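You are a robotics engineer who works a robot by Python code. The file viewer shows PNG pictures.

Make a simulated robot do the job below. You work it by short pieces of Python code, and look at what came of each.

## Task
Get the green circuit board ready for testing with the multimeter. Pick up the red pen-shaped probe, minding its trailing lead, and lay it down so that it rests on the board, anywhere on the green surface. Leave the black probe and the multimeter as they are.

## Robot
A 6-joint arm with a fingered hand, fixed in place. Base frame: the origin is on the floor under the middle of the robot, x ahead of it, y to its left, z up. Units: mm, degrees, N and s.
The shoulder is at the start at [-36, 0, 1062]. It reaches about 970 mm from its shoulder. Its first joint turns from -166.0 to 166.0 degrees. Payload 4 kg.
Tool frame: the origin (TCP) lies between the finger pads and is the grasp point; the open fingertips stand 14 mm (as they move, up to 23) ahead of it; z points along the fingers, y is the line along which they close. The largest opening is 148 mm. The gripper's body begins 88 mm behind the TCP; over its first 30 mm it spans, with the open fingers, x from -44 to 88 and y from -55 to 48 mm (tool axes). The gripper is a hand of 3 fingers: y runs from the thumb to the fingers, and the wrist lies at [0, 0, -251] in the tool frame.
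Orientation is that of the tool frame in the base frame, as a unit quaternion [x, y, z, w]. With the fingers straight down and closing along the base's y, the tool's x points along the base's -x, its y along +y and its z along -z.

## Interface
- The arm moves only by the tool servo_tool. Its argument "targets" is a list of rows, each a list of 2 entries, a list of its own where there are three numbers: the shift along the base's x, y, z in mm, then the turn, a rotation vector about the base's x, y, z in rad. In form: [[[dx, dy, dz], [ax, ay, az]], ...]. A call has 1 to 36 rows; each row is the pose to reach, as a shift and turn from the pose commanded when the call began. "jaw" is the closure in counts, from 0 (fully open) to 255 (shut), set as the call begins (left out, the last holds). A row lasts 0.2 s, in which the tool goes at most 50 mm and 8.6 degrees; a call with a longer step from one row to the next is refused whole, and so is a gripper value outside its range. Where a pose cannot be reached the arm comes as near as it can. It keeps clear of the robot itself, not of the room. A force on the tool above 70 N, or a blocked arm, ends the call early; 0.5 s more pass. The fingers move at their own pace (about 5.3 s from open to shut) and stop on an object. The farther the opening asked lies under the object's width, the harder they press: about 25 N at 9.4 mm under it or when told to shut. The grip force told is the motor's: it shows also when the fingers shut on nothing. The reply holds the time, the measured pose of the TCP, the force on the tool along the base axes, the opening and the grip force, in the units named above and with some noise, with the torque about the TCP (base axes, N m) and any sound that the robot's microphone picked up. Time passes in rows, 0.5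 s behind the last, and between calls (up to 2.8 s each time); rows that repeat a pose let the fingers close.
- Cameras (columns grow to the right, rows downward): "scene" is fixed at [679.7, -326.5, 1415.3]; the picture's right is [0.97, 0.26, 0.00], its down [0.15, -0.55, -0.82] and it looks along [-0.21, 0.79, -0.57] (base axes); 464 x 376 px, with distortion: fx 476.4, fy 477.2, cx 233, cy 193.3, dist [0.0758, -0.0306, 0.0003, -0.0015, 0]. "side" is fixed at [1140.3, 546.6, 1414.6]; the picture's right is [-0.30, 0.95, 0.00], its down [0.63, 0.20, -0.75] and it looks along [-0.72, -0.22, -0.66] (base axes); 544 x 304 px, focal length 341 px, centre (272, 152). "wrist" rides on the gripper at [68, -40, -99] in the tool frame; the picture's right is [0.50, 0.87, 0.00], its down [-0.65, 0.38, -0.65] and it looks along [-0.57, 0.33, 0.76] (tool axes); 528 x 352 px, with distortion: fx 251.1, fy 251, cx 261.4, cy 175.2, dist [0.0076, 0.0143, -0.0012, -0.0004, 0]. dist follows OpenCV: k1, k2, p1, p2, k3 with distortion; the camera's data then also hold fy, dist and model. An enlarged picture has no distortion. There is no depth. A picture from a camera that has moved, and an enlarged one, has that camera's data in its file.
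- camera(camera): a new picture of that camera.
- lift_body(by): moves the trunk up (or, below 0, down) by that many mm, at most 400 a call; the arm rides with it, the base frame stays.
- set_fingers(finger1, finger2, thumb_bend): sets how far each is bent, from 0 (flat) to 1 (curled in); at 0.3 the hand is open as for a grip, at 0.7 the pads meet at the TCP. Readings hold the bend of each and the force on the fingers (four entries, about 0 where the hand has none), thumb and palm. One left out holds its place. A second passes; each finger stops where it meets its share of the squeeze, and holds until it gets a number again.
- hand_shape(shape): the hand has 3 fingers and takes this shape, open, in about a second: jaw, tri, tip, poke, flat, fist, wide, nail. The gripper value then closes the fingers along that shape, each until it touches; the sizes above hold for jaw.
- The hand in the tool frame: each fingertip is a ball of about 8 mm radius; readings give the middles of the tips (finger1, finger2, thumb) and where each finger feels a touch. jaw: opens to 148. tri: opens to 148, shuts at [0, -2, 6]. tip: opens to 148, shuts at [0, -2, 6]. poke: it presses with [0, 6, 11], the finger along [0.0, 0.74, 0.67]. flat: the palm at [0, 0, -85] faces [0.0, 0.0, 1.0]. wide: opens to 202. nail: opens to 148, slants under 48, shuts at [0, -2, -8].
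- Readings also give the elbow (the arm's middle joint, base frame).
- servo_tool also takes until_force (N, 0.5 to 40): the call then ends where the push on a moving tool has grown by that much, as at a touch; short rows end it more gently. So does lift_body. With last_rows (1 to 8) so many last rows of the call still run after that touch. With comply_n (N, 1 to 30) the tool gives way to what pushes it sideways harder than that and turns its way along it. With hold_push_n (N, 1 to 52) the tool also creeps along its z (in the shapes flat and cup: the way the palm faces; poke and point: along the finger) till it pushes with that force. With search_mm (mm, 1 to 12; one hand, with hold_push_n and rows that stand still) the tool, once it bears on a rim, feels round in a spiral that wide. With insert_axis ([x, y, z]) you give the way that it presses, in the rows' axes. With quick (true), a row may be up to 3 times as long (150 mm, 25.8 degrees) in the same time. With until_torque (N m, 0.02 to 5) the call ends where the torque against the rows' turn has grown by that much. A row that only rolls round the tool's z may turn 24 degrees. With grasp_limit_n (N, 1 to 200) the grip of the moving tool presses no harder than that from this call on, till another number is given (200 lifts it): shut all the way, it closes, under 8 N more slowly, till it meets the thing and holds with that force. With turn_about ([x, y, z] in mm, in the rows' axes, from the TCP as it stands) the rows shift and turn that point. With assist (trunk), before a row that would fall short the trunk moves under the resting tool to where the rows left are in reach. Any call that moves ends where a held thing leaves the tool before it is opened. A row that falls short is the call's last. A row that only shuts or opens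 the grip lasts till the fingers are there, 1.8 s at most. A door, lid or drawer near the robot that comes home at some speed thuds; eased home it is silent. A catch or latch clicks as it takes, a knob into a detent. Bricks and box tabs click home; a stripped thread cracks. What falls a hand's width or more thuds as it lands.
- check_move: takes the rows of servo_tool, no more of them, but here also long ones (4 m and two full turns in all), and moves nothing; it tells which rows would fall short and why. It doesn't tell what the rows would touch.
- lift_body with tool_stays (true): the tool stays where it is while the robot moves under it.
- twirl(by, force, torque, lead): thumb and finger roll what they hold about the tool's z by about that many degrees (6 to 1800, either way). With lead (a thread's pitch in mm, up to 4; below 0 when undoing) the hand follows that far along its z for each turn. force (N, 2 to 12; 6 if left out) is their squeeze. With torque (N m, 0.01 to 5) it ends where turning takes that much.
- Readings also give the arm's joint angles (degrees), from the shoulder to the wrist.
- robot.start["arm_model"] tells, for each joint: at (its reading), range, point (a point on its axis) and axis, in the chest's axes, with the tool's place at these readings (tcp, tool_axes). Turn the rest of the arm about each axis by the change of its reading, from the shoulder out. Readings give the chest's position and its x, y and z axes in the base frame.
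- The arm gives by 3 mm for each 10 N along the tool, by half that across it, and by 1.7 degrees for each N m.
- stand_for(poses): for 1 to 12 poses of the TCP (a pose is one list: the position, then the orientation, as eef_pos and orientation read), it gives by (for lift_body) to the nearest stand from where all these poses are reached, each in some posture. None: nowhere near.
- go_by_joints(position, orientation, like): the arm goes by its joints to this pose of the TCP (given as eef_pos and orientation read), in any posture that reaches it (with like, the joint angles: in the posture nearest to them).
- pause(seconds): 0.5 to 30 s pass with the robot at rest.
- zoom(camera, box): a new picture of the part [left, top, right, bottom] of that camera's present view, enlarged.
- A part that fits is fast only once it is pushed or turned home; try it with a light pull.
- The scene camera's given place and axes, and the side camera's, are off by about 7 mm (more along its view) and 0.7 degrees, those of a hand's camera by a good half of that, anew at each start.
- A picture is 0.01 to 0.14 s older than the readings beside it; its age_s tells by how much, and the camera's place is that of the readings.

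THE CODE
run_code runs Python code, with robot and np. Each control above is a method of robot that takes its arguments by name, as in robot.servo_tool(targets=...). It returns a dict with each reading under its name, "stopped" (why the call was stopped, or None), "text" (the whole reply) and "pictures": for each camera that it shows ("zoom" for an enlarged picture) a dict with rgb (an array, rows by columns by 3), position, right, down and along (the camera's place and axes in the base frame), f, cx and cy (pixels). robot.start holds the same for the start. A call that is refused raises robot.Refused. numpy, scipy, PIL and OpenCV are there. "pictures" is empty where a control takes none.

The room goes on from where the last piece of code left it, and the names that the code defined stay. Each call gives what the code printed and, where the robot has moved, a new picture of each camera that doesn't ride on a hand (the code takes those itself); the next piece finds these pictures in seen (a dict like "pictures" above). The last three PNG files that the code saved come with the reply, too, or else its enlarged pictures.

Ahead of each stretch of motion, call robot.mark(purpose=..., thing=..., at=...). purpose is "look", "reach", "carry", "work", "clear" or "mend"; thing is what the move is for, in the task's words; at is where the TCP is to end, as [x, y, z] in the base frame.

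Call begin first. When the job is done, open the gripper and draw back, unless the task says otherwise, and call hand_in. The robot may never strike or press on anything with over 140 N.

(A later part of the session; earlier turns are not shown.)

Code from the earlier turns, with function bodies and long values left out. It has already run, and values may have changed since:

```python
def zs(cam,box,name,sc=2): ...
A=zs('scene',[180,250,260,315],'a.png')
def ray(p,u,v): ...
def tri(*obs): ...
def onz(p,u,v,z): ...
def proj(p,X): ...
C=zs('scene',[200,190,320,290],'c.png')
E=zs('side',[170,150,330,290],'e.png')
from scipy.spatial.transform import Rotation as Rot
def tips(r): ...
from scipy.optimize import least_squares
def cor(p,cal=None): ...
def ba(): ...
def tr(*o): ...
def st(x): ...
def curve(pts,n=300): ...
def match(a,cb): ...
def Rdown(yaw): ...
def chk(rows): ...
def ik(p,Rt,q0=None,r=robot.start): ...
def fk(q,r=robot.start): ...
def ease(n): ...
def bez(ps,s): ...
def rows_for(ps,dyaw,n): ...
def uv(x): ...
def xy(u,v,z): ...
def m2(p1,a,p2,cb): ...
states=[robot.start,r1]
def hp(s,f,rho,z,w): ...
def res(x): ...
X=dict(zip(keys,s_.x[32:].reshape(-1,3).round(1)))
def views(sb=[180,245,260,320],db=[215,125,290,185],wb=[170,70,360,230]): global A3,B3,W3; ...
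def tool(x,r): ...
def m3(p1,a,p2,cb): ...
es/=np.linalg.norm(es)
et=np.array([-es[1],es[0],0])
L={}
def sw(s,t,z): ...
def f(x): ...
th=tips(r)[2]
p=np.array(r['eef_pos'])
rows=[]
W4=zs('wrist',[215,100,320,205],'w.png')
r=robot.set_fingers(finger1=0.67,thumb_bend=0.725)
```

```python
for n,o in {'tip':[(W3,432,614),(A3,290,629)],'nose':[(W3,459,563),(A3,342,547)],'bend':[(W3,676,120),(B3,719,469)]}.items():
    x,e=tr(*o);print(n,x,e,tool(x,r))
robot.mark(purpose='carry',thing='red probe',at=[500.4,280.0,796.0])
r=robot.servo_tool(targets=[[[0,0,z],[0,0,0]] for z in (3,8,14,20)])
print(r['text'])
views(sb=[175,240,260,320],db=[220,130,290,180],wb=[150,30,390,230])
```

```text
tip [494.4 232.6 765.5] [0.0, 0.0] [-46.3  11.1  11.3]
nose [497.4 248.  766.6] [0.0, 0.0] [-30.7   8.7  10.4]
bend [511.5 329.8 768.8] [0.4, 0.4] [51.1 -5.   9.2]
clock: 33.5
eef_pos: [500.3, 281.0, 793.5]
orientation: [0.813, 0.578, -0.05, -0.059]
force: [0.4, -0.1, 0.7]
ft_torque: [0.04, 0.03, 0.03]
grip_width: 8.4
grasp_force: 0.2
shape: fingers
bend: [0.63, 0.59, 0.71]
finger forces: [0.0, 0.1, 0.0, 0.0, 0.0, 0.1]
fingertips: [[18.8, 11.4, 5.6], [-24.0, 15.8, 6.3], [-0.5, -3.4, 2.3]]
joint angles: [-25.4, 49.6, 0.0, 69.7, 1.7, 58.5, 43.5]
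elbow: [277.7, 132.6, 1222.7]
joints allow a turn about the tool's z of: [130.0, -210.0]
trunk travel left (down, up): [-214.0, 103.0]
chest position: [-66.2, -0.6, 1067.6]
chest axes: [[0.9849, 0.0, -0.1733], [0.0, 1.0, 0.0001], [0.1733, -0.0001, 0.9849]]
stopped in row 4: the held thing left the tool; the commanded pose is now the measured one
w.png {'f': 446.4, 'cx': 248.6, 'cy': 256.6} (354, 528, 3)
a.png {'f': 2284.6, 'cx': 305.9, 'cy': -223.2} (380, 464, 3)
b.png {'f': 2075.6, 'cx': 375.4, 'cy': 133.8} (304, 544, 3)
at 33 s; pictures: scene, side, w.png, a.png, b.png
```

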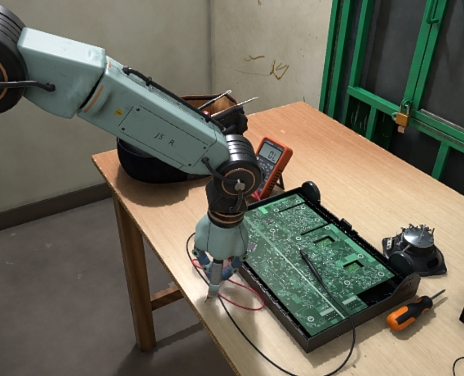

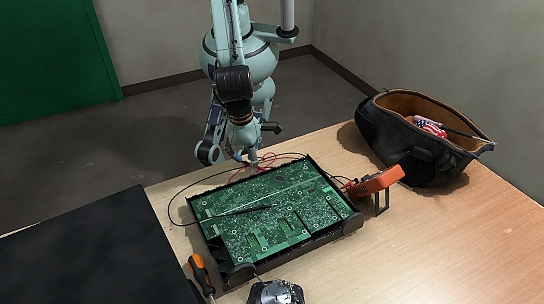

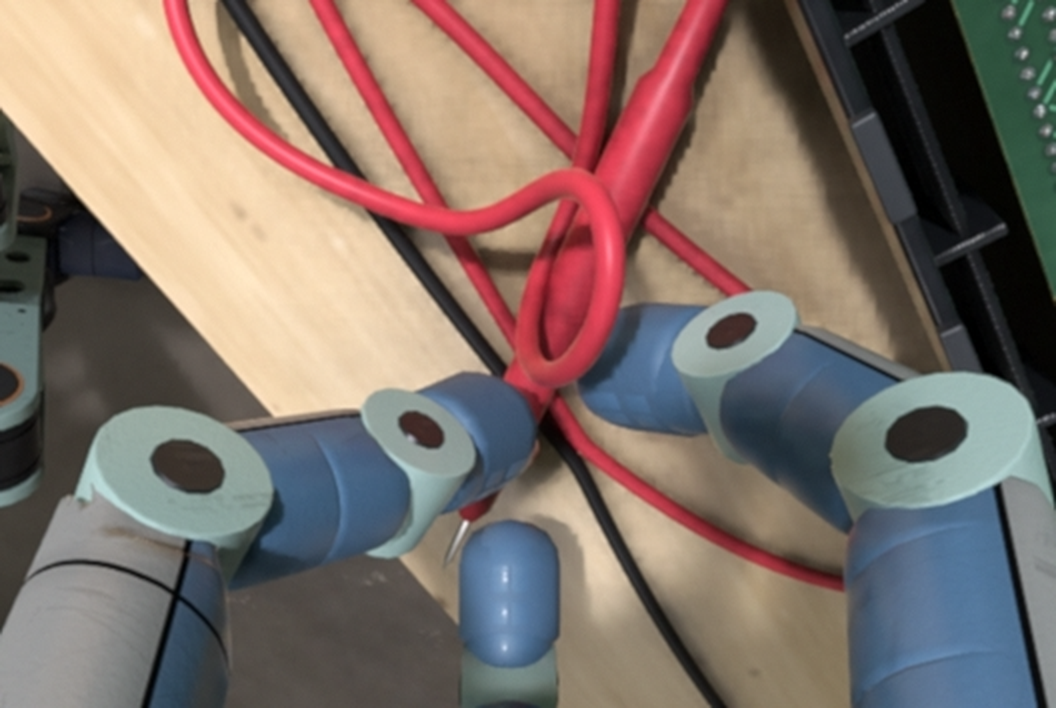

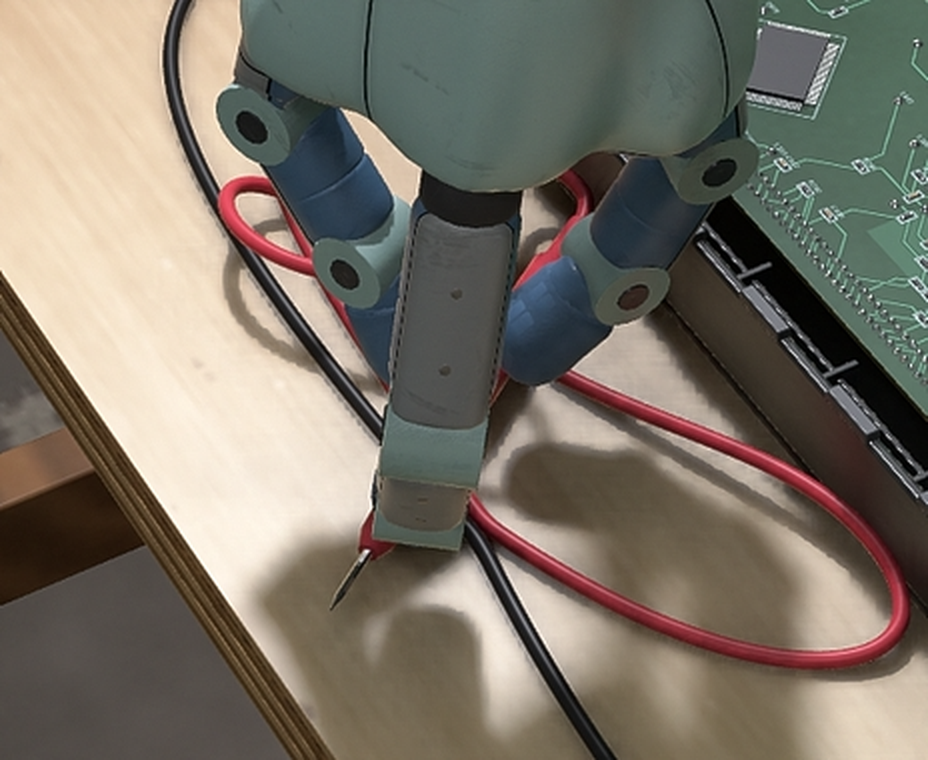

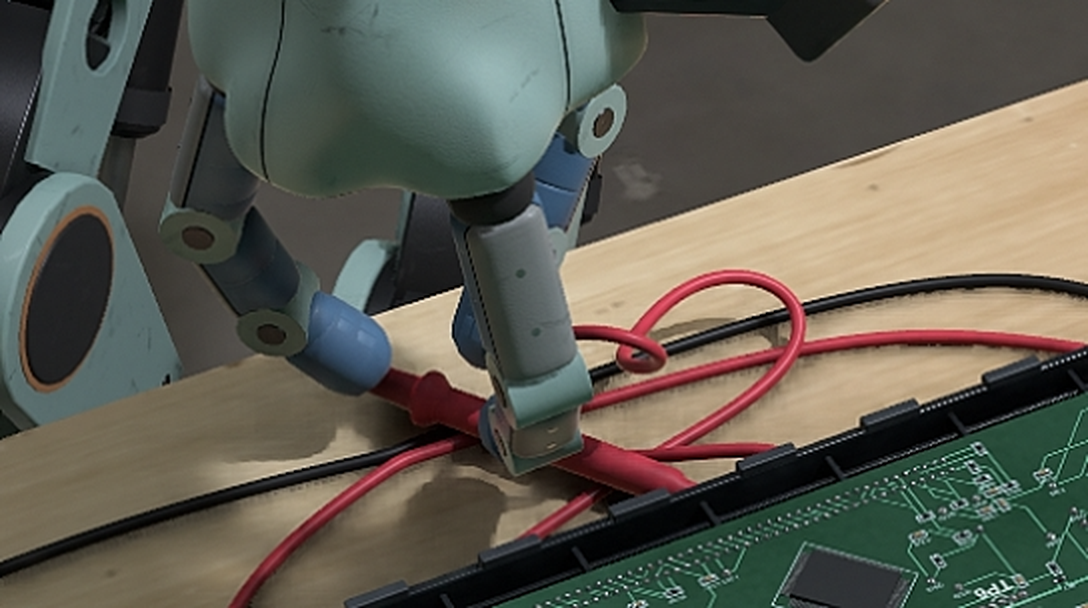

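```python
W4=zs('wrist',[150,0,390,160],'w.png');W4['cam']='wrist'
Q={}
for n,o in {'tip':[(W3,444,568),(A3,329,612)],'nose':[(W3,470,514),(A3,369,548)],'bend':[(W3,663,95),(B3,662,482)]}.items():
    x,e=tr(*o);Q[n]=x;print(n,x,e,tool(x,r))
es=Q['bend']-Q['nose'];es[2]=0;es/=np.linalg.norm(es);et=np.array([-es[1],es[0],0]);a_=np.degrees(np.arctan2(es[1],es[0]));print(a_)
col=Q['nose']+19.3*es
for cam,d in ((W3,{'black':[(280,80),(340,163),(410,253),(460,320),(495,365),(560,443),(590,495),(630,580)],'red1':[(350,58),(415,175),(475,275),(510,330),(565,418),(595,455),(660,505)],'red2':[(470,45),(560,135),(660,226),(720,275)]}),
              (A3,{'black':[(290,320),(340,382),(372,420),(483,548),(520,620)],'red1':[(478,510),(520,548),(600,600)],'red2':[(580,386),(650,418),(750,458),(830,498)]})):
    for n,pts in d.items():
        L[cam['cam']+n]=np.array([st(onz(cor(cam),*p,761.3))[:2] for p in pts]);print(cam['cam'],n,L[cam['cam']+n].tolist())
cb=curve([(580,332),(620,335),(655,348),(655,363),(630,365),(622,350),(645,315),(690,285),(740,277),(785,300),(797,340),(770,385),(720,420),(670,447)])
for a in [(605,310),(612,240),(580,183),(530,197),(460,222),(380,203),(290,160),(220,100),(180,30)]:
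    print(a,[st(x).tolist() for x in m3(cor(W3),a,cor(B3),cb)])
print('tcp',st(np.array(r['eef_pos'])))
```

```text
w.png {'f': 553.9, 'cx': 245.0, 'cy': 385.1} (354, 528, 3)
tip [494.2 232.  766.9] [0.3, 0.3] [-47.9  14.3  25.3]
nose [497.  248.1 767.8] [0.3, 0.3] [-31.8  11.6  24.6]
bend [510.9 328.2 767.8] [0.4, 0.4] [48.4 -1.5 25.6]
80.15532538414074
wrist black [[41.0, 53.8], [32.7, 41.9], [23.1, 26.9], [15.2, 15.1], [9.6, 6.3], [-0.6, -10.8], [-9.1, -20.9], [-25.3, -37.5]]
wrist red1 [[48.1, 44.4], [35.8, 30.1], [24.0, 15.4], [17.2, 6.3], [4.9, -9.5], [-0.1, -17.9], [-5.2, -34.1]]
wrist red2 [[56.6, 28.1], [50.3, 11.2], [43.9, -8.9], [40.6, -21.5]]
scene black [[33.2, 44.6], [22.2, 27.8], [15.7, 17.4], [-5.1, -16.6], [-18.2, -30.6]]
scene red1 [[3.2, -11.5], [-2.1, -23.0], [-7.5, -42.1]]
scene red2 [[41.1, -15.7], [39.0, -31.8], [37.4, -53.7], [34.2, -71.7]]
(605, 310) [[46.2, -0.2, 806.3]]
(612, 240) [[53.9, 2.6, 806.2], [51.9, 1.7, 799.1], [56.8, 3.6, 813.9]]
(580, 183) [[56.2, 7.9, 798.9], [54.6, 7.5, 793.6], [62.0, 9.1, 818.3]]
(530, 197) [[51.5, 12.6, 796.3], [48.5, 12.4, 786.9], [56.4, 12.8, 810.7]]
(460, 222) [[41.8, 19.7, 787.8], [40.5, 19.9, 783.9], [42.8, 19.6, 789.9]]
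(380, 203) [[34.6, 32.3, 774.8], [33.2, 32.8, 771.0], [35.3, 32.0, 776.5]]
(290, 160) [[27.8, 50.8, 756.5], [22.7, 54.1, 743.1], [34.1, 47.0, 772.1]]
(220, 100) [[38.2, 58.7, 771.8]]
(180, 30) [[44.9, 65.8, 771.2], [14.9, 101.9, 677.2]]
tcp [ 13.7   2.4 793.5]
at 33 s; pictures: w.png
```

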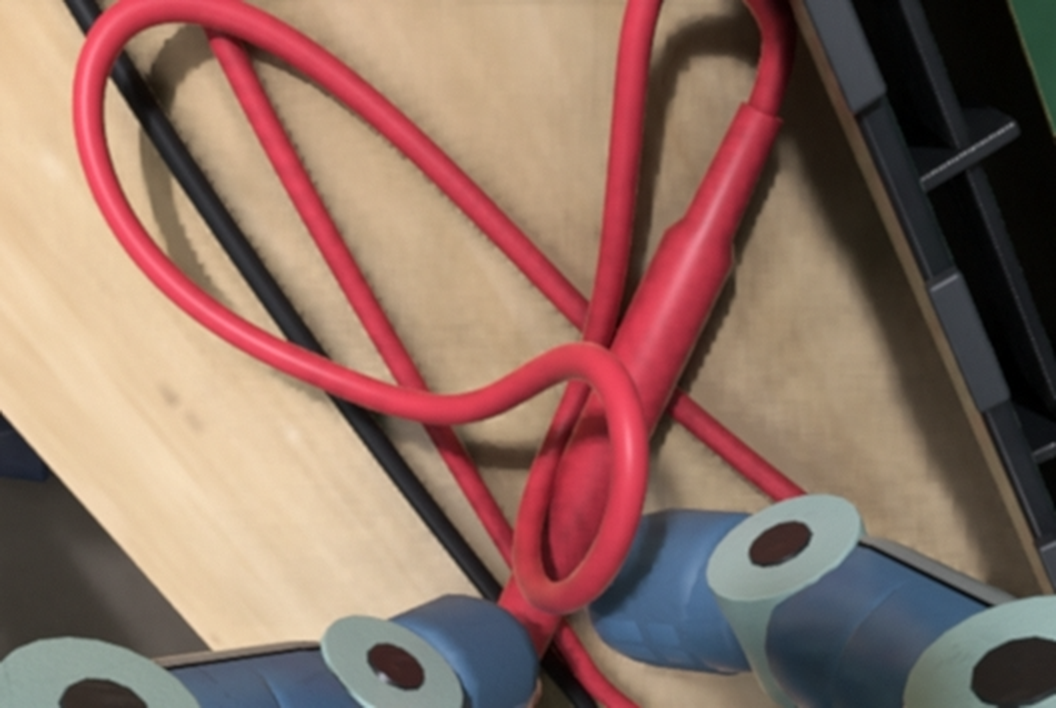

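```python
def go(p_from,R_from,pts,R_to,n,**kw):
    rv=(R_to*R_from.inv()).as_rotvec();p_from=np.array(p_from,float)
    return [[[float(a) for a in bez([p_from]+list(pts),s)-p_from],[float(a) for a in rv*s]] for s in ease(n)]
gp=sw(27,-3,770)
robot.mark(purpose='mend',thing='red probe',at=[float(a) for a in gp])
p=np.array(r['eef_pos']);yaw=-108
hv=sw(22,-3,826)
r=robot.servo_tool(targets=go(p,Rot.from_quat(r['orientation']),[p+[0,0,25],hv],Rdown(yaw),6));cmd=hv.copy()
print(r['eef_pos'],r['stopped'])
r=robot.hand_shape(shape='nail');print(r['text'])
rows=[[[0,0,float(-20*s**3)],[0,0,0]] for s in ease(20)]
r=robot.servo_tool(targets=rows,jaw=217);cmd[2]-=20
print(r['text'])
views(sb=[175,240,260,320],db=[220,130,290,180],wb=[150,30,390,260])
```

```text
[506.4, 288.3, 824.5] None
clock: 35.9
eef_pos: [506.5, 288.3, 824.6]
orientation: [0.809, 0.588, 0.002, -0.001]
force: [0.2, -0.1, -0.6]
ft_torque: [0.02, 0.01, -0.04]
grip_width: 146.6
grasp_force: 0.0
shape: nail
bend: [0.31, 0.31, 0.31]
finger forces: [0.0, 0.1, 0.0, 0.0, 0.0, 0.0]
fingertips: [[69.1, 39.9, 7.7], [-70.5, 39.9, 6.5], [0.7, -81.4, 7.0]]
joint angles: [-28.3, 43.4, 0.0, 76.3, -5.9, 51.5, 49.6]
elbow: [256.0, 135.8, 1261.7]
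trunk travel left (down, up): [-214.0, 103.0]
chest position: [-65.5, 0.2, 1067.9]
chest axes: [[0.9848, 0.0, -0.1735], [0.0, 1.0, 0.0], [0.1735, 0.0, 0.9848]]
clock: 42.3
eef_pos: [506.4, 286.8, 805.1]
orientation: [0.809, 0.588, 0.002, -0.001]
force: [0.9, 0.3, -0.3]
ft_torque: [-0.01, -0.03, 0.01]
grip_width: 22.9
grasp_force: 0.0
shape: nail
bend: [0.7, 0.7, 0.57]
finger forces: [0.0, 0.1, 0.0, 0.1, 0.1, 0.1]
fingertips: [[17.3, 9.1, -8.3], [-16.9, 9.3, -7.8], [0.1, -19.4, -8.1]]
joint angles: [-28.1, 45.3, 0.0, 76.3, -6.0, 49.6, 49.7]
elbow: [259.7, 136.2, 1249.9]
joints allow a turn about the tool's z of: [120.0, -220.0]
trunk travel left (down, up): [-214.0, 103.0]
chest position: [-65.5, 0.2, 1067.9]
chest axes: [[0.9848, 0.0, -0.1734], [0.0, 1.0, 0.0], [0.1734, 0.0, 0.9848]]
w.png {'f': 387.9, 'cx': 250.6, 'cy': 222.9} (354, 528, 3)
a.png {'f': 2284.6, 'cx': 305.9, 'cy': -223.2} (380, 464, 3)
b.png {'f': 2075.6, 'cx': 375.4, 'cy': 133.8} (304, 544, 3)
at 42 s; pictures: scene, side, w.png, a.png, b.png
```

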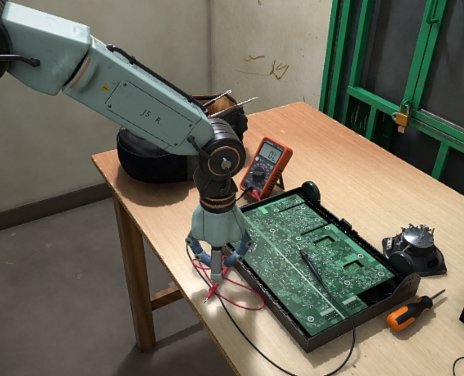

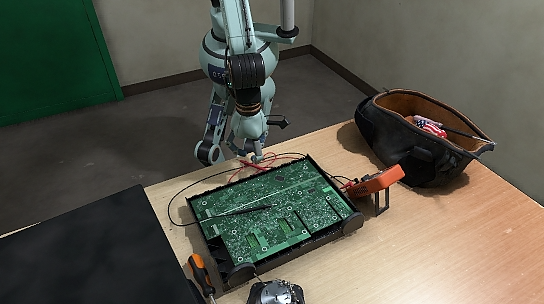

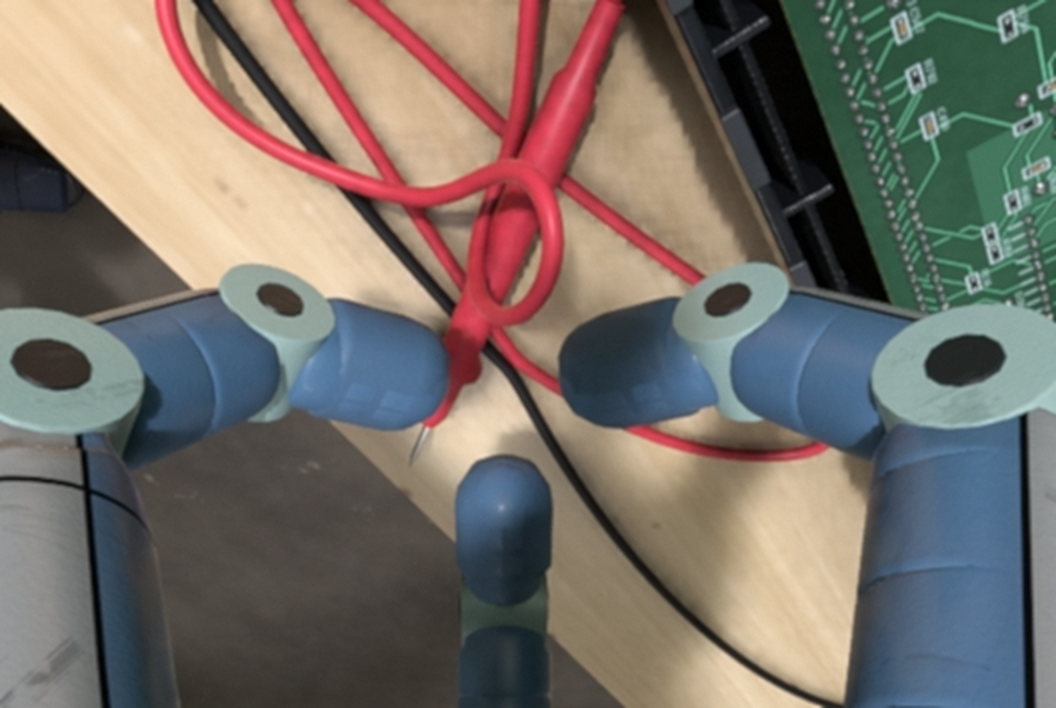

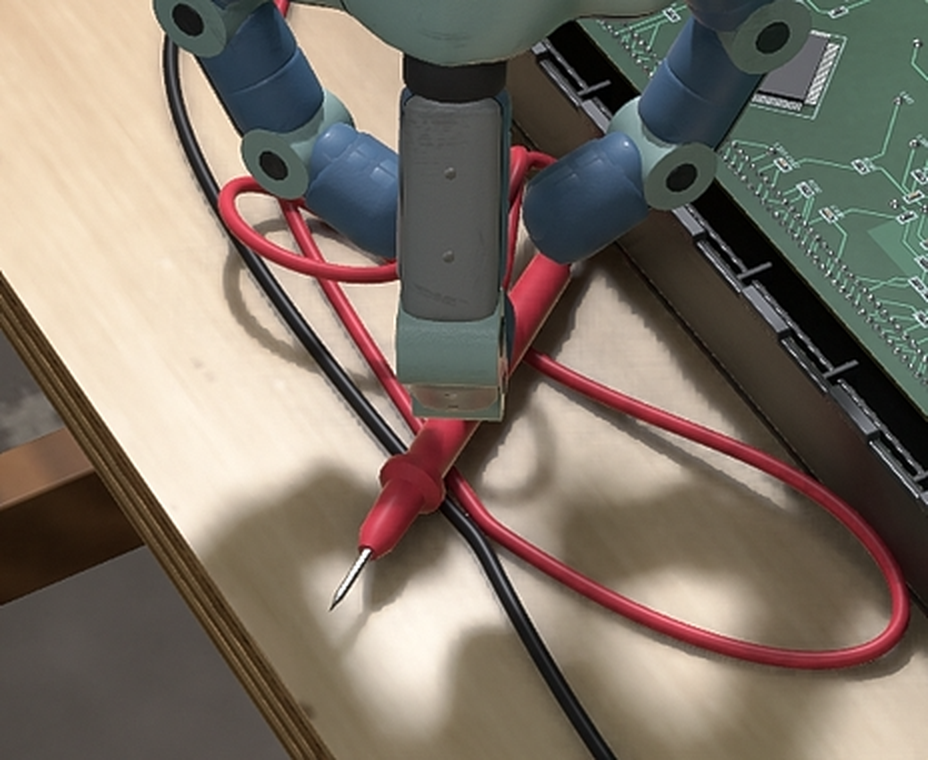

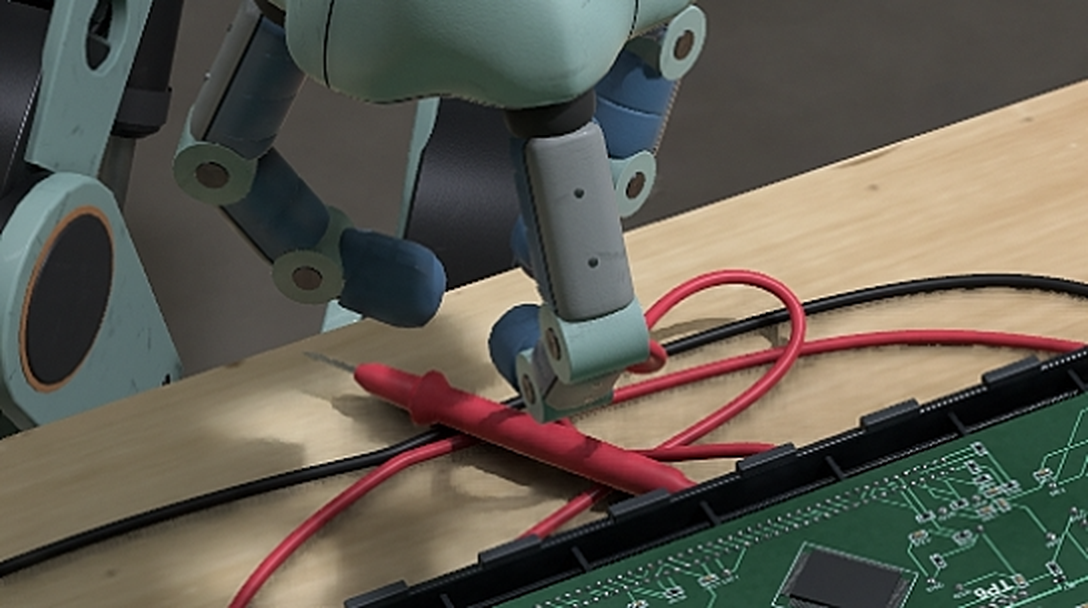

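```python
for n,o in {'f1 distal':[(W3,727,299)],}.items(): pass
states.append(r)
def fitdisc(lst,w):
    def f(x):
        e=[]
        for fi,sg,p,u,v in lst:
            o,d=ray(cor(p),u,v);e+=list(np.cross(hp(2,fi,x[0],x[1],sg*w)-o,d))
        return e
    s=least_squares(f,[40,-15]);return s.x.round(1),round(s.cost,1)
print('distal',fitdisc([('t',1,W3,279,299),('1',-1,W3,727,299),('1',1,A3,681,178),('t',-1,A3,272,167),('2',-1,B3,306,278),('t',1,B3,635,184)],7.7))
print('mid',fitdisc([('t',1,W3,51,363),('1',-1,W3,965,361),('1',1,A3,772,35),('t',-1,A3,187,21),('2',-1,B3,211,175),('t',1,B3,683,43)],8.9))
Cc=cor(C);c0=onz(Cc,106,258,783.5);c1=onz(cor(E),287,226,783.5);eu=(c1-c0)/np.linalg.norm(c1-c0);ev=np.array([-eu[1],eu[0],0]);print(c0,eu)
print('collar',uv(col))
for z in (780,785,790):
    print(z,'tab outer wrist',[uv(onz(cor(W3),*p,z))[:2].tolist() for p in [(718,118),(752,190),(675,15)]],'scene',[uv(onz(cor(A),*p,z))[:2].tolist() for p in [(675,133),(715,180),(772,245),(815,298)]])
print('wall foot',[uv(onz(cor(A),*p,759.5))[:2].tolist() for p in [(560,110),(690,265),(830,435)]])
print('wall',[uv(onz(cor(W4),*p,783))[:2].tolist() for p in [(800,20),(850,130),(915,300),(985,480)]])
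print('chip',[uv(onz(Cc,*p,785.6))[:2].tolist() for p in [(383,403),(433,410),(414,461),(360,453)]])
for k in ('screw1','screw2','screw4','chip2','blacktip','bcollar','walltop'):print(k,uv(X[k]))
B4=zs('side',[232,146,258,162],'b.png');B4['cam']='side'
```

```text
distal (array([ 40.4, -12.3]), np.float64(2.7))
mid (array([ 58.5, -41.6]), np.float64(2.2))
[453.  432.5 783.5] [ 0.70952422 -0.70468105  0.        ]
collar [150.1 -84.  767.8]
780 tab outer wrist [[127.4, -14.9], [142.0, -14.7], [109.6, -14.4]] scene [[119.2, -10.4], [132.0, -10.6], [149.4, -10.4], [163.1, -10.8]]
785 tab outer wrist [[125.2, -15.1], [139.4, -14.9], [108.1, -14.7]] scene [[123.7, -13.3], [136.4, -13.3], [153.7, -13.3], [167.2, -13.7]]
790 tab outer wrist [[123.1, -15.4], [136.7, -15.2], [106.7, -14.9]] scene [[128.1, -16.1], [140.7, -16.1], [158.0, -16.0], [171.3, -16.4]]
wall foot [[86.0, -13.1], [129.1, -13.2], [173.2, -13.7]]
wall [[99.3, -15.0], [109.6, -14.7], [126.8, -15.4], [148.4, -16.1]]
chip [[91.3, 32.5], [100.3, 42.2], [114.2, 27.3], [104.7, 16.9]]
screw1 [ 22.9  25.7 784.9]
screw2 [ 81.8  95.3 785.1]
screw4 [128.3 126.1 785.1]
chip2 [ 52.5 103.3 785.6]
blacktip [148.9 106.8 790.1]
bcollar [181.9  99.9 790.5]
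walltop [ -6.9 -12.9 793.2]
b.png {'f': 5462.2, 'cx': 704.0, 'cy': 120.0} (304, 544, 3)
at 42 s; pictures: b.png
```

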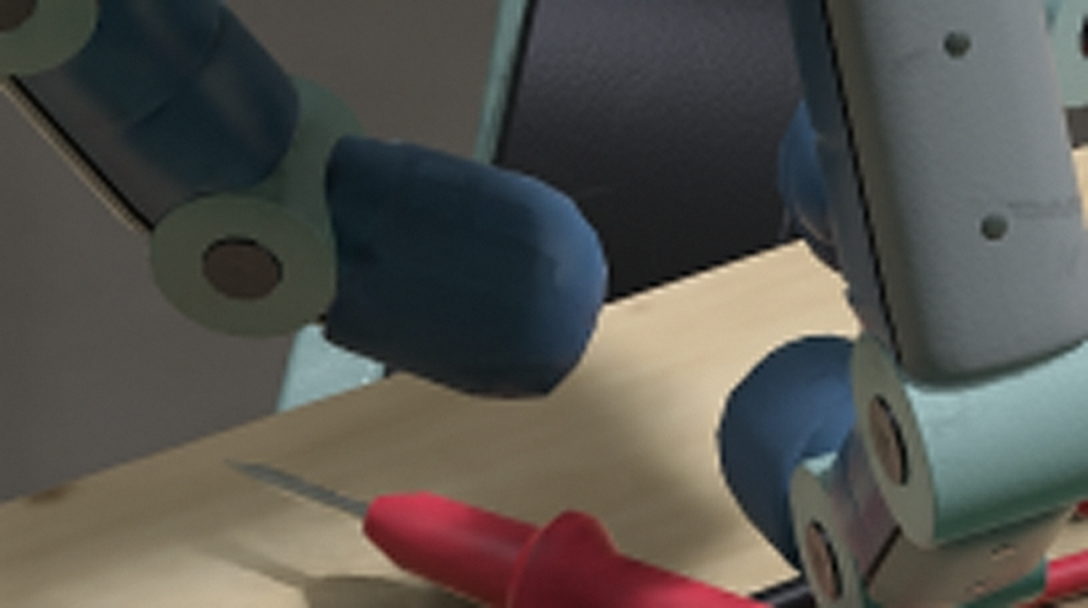

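```python
dl=19.5;yaw_l=a_-180-dl
pc=sw(24.0,-14.6,767.0)   # middle of the finger pair
Rl=Rot.from_rotvec(-et*np.radians(2))*Rdown(yaw_l)
land=pc-Rl.apply([0,5.4,6]);print(land,st(land),[st(land+Rl.apply(t)) for t in ([9.3,5.4,6],[-9.3,5.4,6],[0,-24.3,6])],st(land+Rl.apply([0,0,-100])))
robot.mark(purpose='mend',thing='red probe',at=[float(land[0]),float(land[1]),774.5])
r=robot.set_fingers(finger1=0.685,finger2=0.685,thumb_bend=0.612);print(r['fingertips'],r['bend'],r['finger forces'])
ft=np.array(r['fingertips'])
if np.abs(ft-np.array([[9.3,5.4,6],[-9.3,5.4,6],[0,-24.3,6]])).max()<2.5:
    rv=(Rl*Rdown(yaw).inv()).as_rotvec();d=land-cmd
    rows=[[[float(d[0]*s),float(d[1]*s),float(z-cmd[2])],[float(a) for a in rv*s]] for s,z in ((.15,804),(.4,800),(.65,795),(.85,790),(1,785),(1,781),(1,778.5),(1,777),(1,775.5),(1,774),(1,773))]
    r=robot.servo_tool(targets=rows,until_force=6,grasp_limit_n=18)
    print(r['text']);print([st(t) for t in tips(r)])
views(sb=[185,250,255,315],db=[220,135,285,180],wb=[150,30,390,230])
```

```text
[514.04524947 290.70506752 773.0592533 ] [ 25.6  -9.5 773.1] [array([ 32.8, -17.7, 767.3]), array([ 15.2, -11.5, 766.7]), array([ 33.9,  13.4, 767.3])] [ 22.1  -9.5 873. ]
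[[7.3, 4.2, -4.6], [-7.4, 3.8, -4.7], [-0.4, -14.7, -4.9]] [0.73, 0.73, 0.62] [0.0, 0.0, 0.0, 0.0, 0.0, 0.0]
w.png {'f': 446.4, 'cx': 248.6, 'cy': 256.6} (354, 528, 3)
a.png {'f': 2813.7, 'cx': 308.4, 'cy': -333.6} (380, 464, 3)
b.png {'f': 2306.3, 'cx': 403.7, 'cy': 114.8} (304, 544, 3)
at 44 s; pictures: scene, side, w.png, a.png, b.png
```

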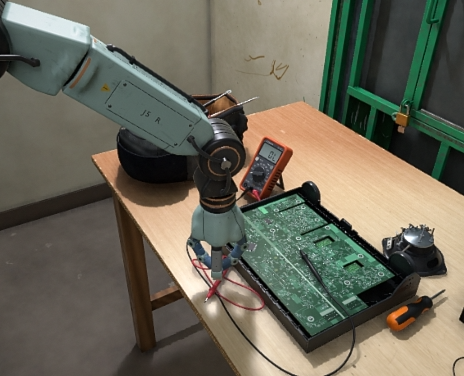

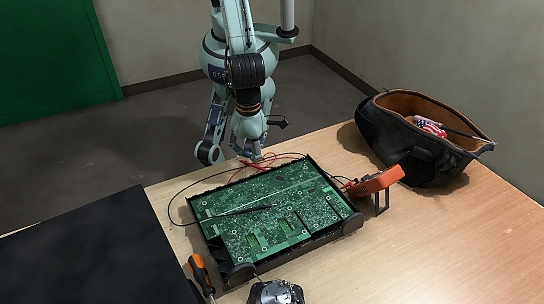

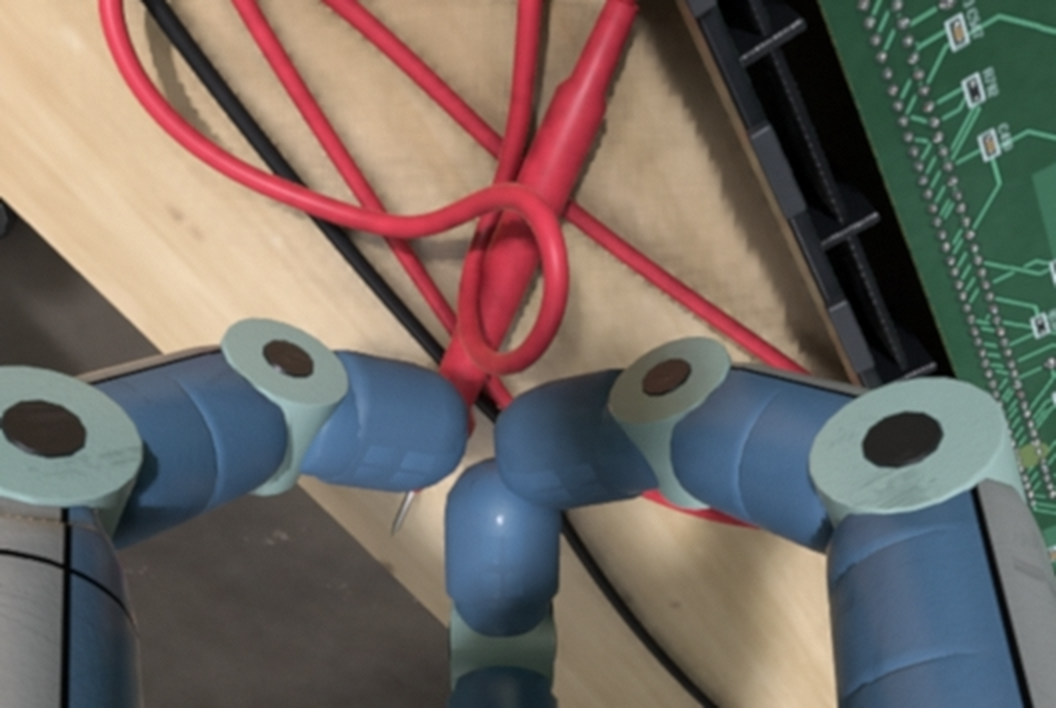

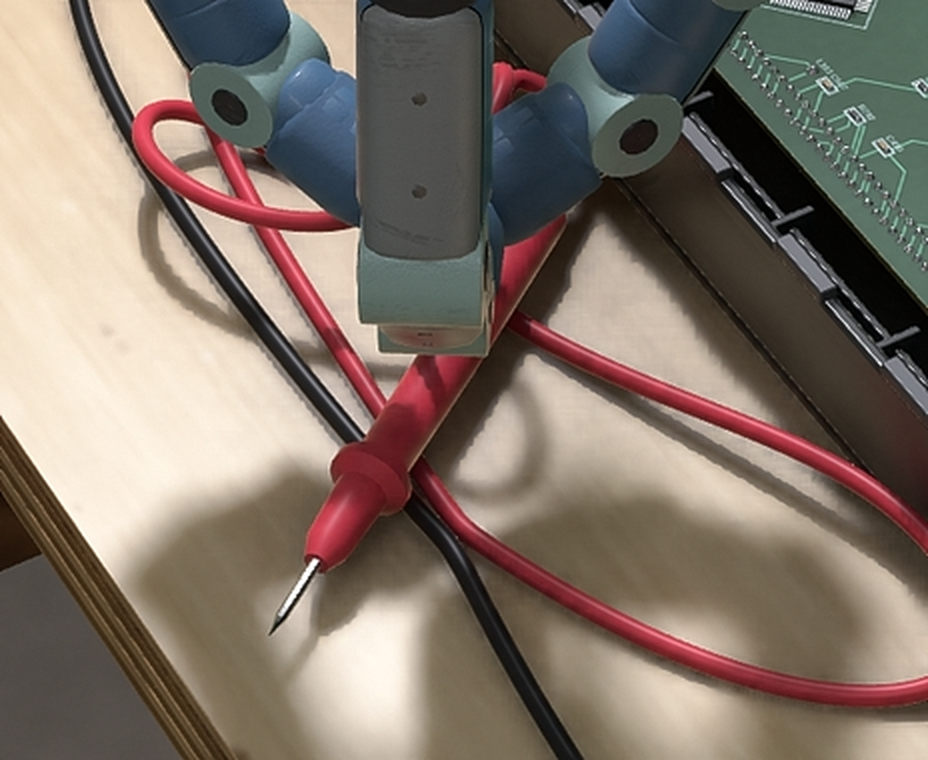

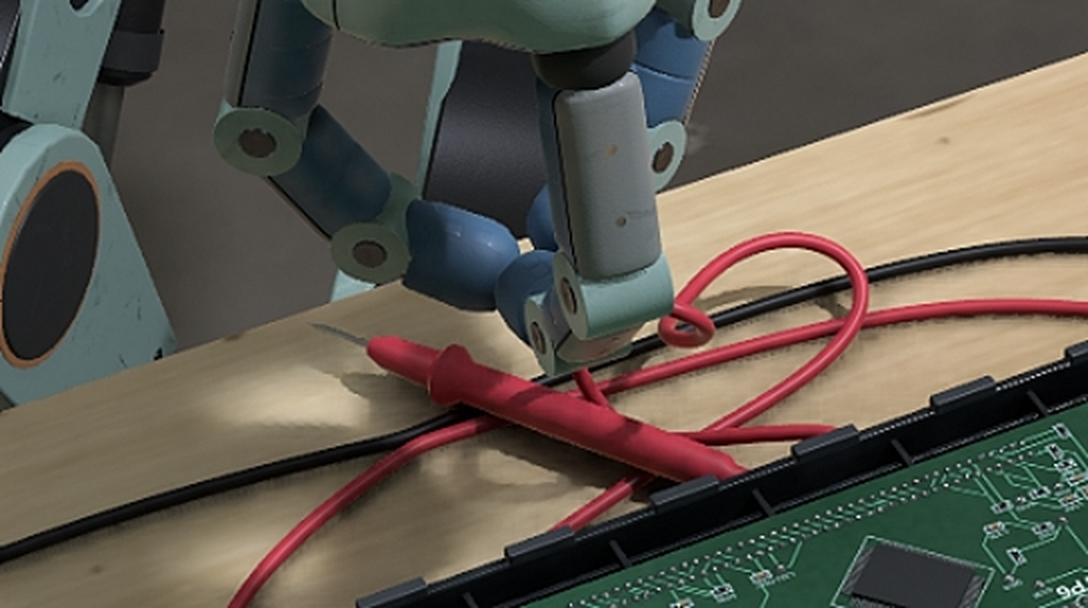

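```python
print(r['text'])
r=robot.pause(seconds=0.5);print(r['text'])
B4=zs('side',[234,148,260,164],'b.png');B4['cam']='side'
W4=zs('wrist',[215,130,320,205],'w.png');W4['cam']='wrist'
```

```text
clock: 43.6
eef_pos: [506.4, 286.9, 805.1]
orientation: [0.809, 0.588, 0.002, -0.001]
force: [-0.2, -0.3, 0.4]
mean force: [-0.03, 0.09, -0.17]
ft_torque: [0.02, 0.02, 0.02]
grip_width: 4.6
grasp_force: 0.1
shape: fingers
bend: [0.73, 0.73, 0.62]
finger forces: [0.0, 0.0, 0.0, 0.0, 0.0, 0.0]
fingertips: [[7.3, 4.2, -4.6], [-7.4, 3.8, -4.7], [-0.4, -14.7, -4.9]]
joint angles: [-28.1, 45.3, 0.0, 76.3, -6.0, 49.6, 49.7]
elbow: [259.7, 136.2, 1249.9]
trunk travel left (down, up): [-214.0, 103.0]
chest position: [-65.5, 0.2, 1067.9]
chest axes: [[0.9848, 0.0, -0.1735], [0.0, 1.0, 0.0], [0.1735, 0.0, 0.9848]]
clock: 44.1
eef_pos: [506.4, 286.9, 805.1]
orientation: [0.809, 0.588, 0.002, -0.001]
force: [0.6, 0.3, 0.1]
mean force: [-0.1, -0.13, -0.27]
ft_torque: [0.01, 0.02, 0.01]
grip_width: 3.6
grasp_force: 0.0
shape: fingers
bend: [0.73, 0.73, 0.61]
finger forces: [0.1, 0.0, 0.0, 0.1, 0.0, 0.1]
fingertips: [[5.1, 1.7, -1.8], [-6.2, 2.0, -1.6], [0.0, -15.8, -3.6]]
joint angles: [-28.2, 45.3, 0.0, 76.3, -6.0, 49.6, 49.7]
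elbow: [259.7, 136.2, 1249.9]
trunk travel left (down, up): [-214.0, 103.0]
chest position: [-65.5, 0.2, 1067.9]
chest axes: [[0.9848, 0.0, -0.1735], [0.0, 1.0, 0.0], [0.1735, 0.0, 0.9848]]
b.png {'f': 5462.2, 'cx': 672.0, 'cy': 88.0} (304, 544, 3)
w.png {'f': 1186.1, 'cx': 234.9, 'cy': 213.1} (354, 528, 3)
at 44 s; pictures: scene, side, b.png, w.png
```

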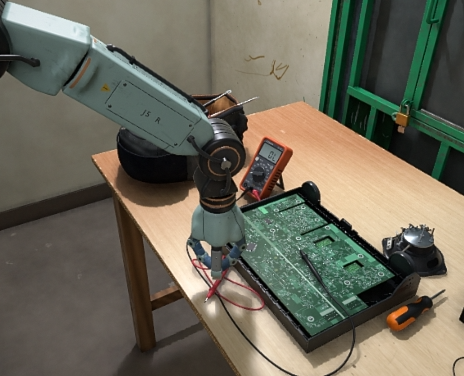

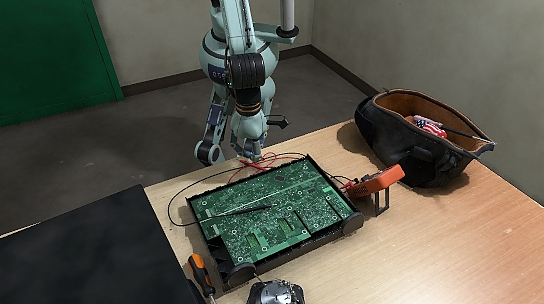

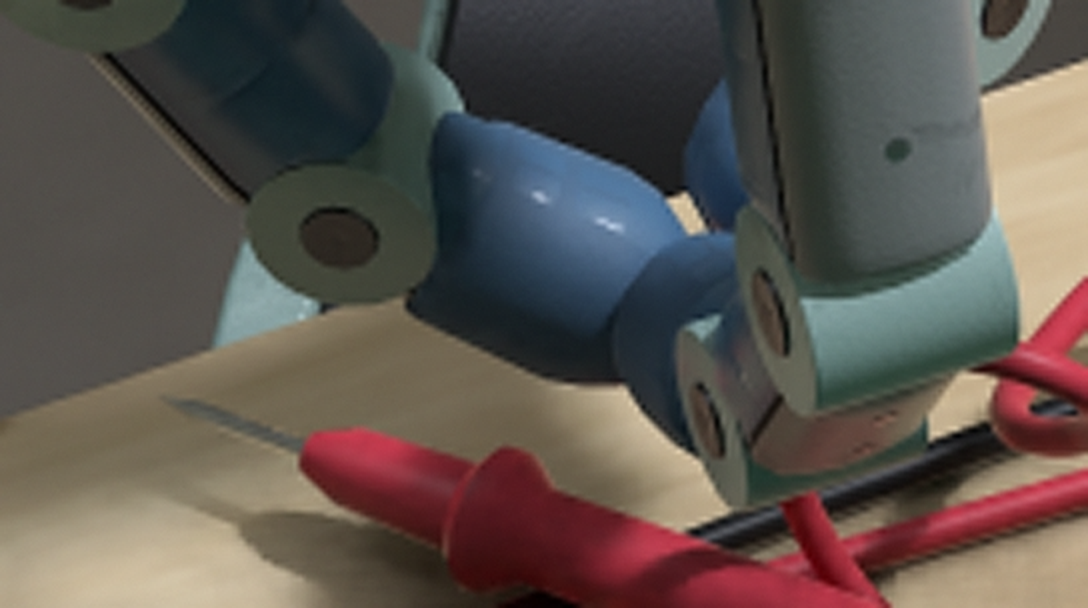

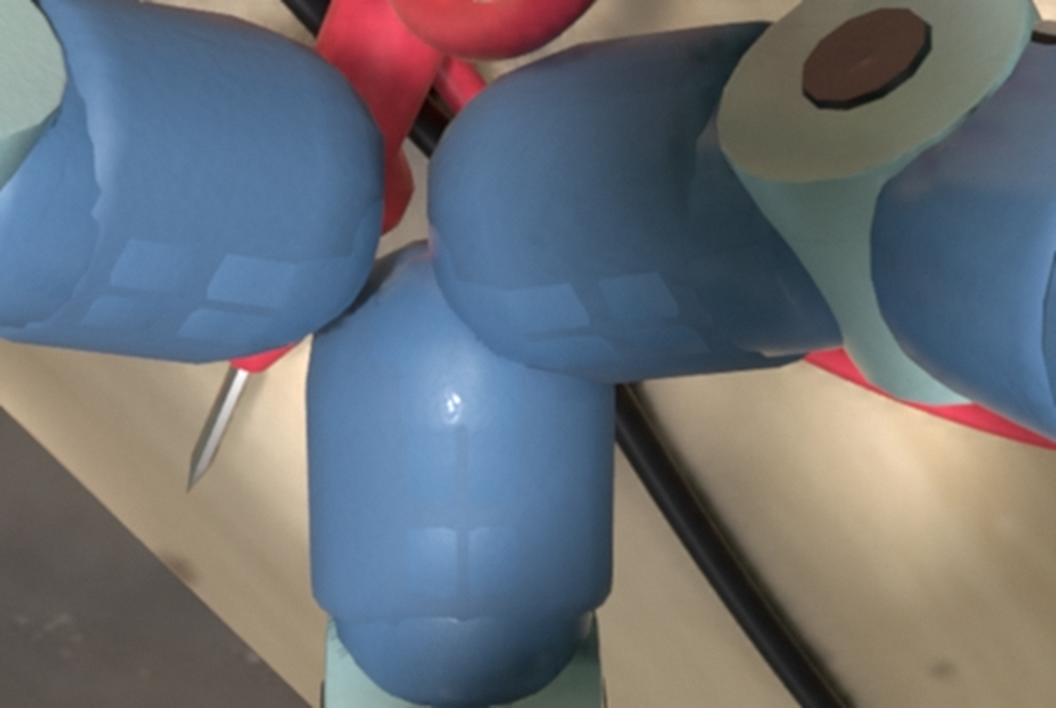

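```python
robot.mark(purpose='mend',thing='red probe',at=[float(land[0]),float(land[1]),774.5])
pre=land-1.5*es;pre[2]=793
r=robot.servo_tool(targets=go(cmd,Rdown(yaw),[pre],Rl,12),grasp_limit_n=18);cmd=pre.copy();Rc=Rl
print(r['eef_pos'],r['fingertips'],r['bend'],r['finger forces']);print([st(t) for t in tips(r)])
ft=np.array(r['fingertips'])
if np.abs(ft-np.array([[9.3,5.4,6],[-9.3,5.4,6],[0,-24.3,6]])).max()<2.2:
    d=land-cmd
    rows=[[[float(d[0]*s),float(d[1]*s),float(z-cmd[2])],[0,0,0]] for s,z in ((.2,790),(.6,785),(1,781),(1,778.5),(1,777),(1,775.5),(1,774),(1,773))]
    r=robot.servo_tool(targets=rows,until_force=6)
    print(r['text']);print([st(t) for t in tips(r)])
views(sb=[185,250,255,315],db=[220,135,285,180],wb=[150,30,390,230])
```

```text
[514.6, 286.8, 792.4] [[10.3, 6.0, 6.4], [-9.8, 6.6, 5.8], [-0.2, -25.4, 5.7]] [0.68, 0.68, 0.61] [0.1, 0.0, 0.0, 0.0, 0.0, 0.1]
[array([ 29.8, -19.8, 786.2]), array([ 10.6, -13.7, 786.2]), array([ 30.2,  13.4, 787.1])]
clock: 49.1
eef_pos: [514.7, 290.1, 775.3]
orientation: [0.863, 0.504, 0.009, -0.013]
force: [0.3, -0.4, 2.1]
ft_torque: [-0.02, -0.02, 0.02]
grip_width: 17.3
grasp_force: 1.5
shape: fingers
bend: [0.68, 0.68, 0.61]
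finger forces: [0.0, 2.7, 0.0, 0.0, 0.0, 0.0]
fingertips: [[11.2, 6.1, 6.1], [-9.8, 4.5, 6.1], [-0.2, -25.4, 5.7]]
touch: [-, [-9.5, 4.0, 14.9], -]
joint angles: [-27.3, 48.7, 0.0, 74.8, -4.2, 46.7, 59.2]
elbow: [269.0, 141.7, 1230.4]
joints allow a turn about the tool's z of: [110.0, -230.0]
trunk travel left (down, up): [-214.0, 103.0]
chest position: [-65.7, 0.1, 1067.8]
chest axes: [[0.9849, 0.0, -0.1733], [0.0, 1.0, 0.0001], [0.1733, -0.0001, 0.9849]]
stopped in row 8: the force on the tool changed by as much as was asked; the commanded pose now lies on the row's line, as far along as the tool got
[array([ 33.8, -19.7, 769.4]), array([ 14.6, -11.2, 768.9]), array([ 33.6,  13.8, 769.9])]
w.png {'f': 446.4, 'cx': 248.6, 'cy': 256.6} (354, 528, 3)
a.png {'f': 2813.7, 'cx': 308.4, 'cy': -333.6} (380, 464, 3)
b.png {'f': 2306.3, 'cx': 403.7, 'cy': 114.8} (304, 544, 3)
at 49 s; pictures: scene, side, w.png, a.png, b.png
```

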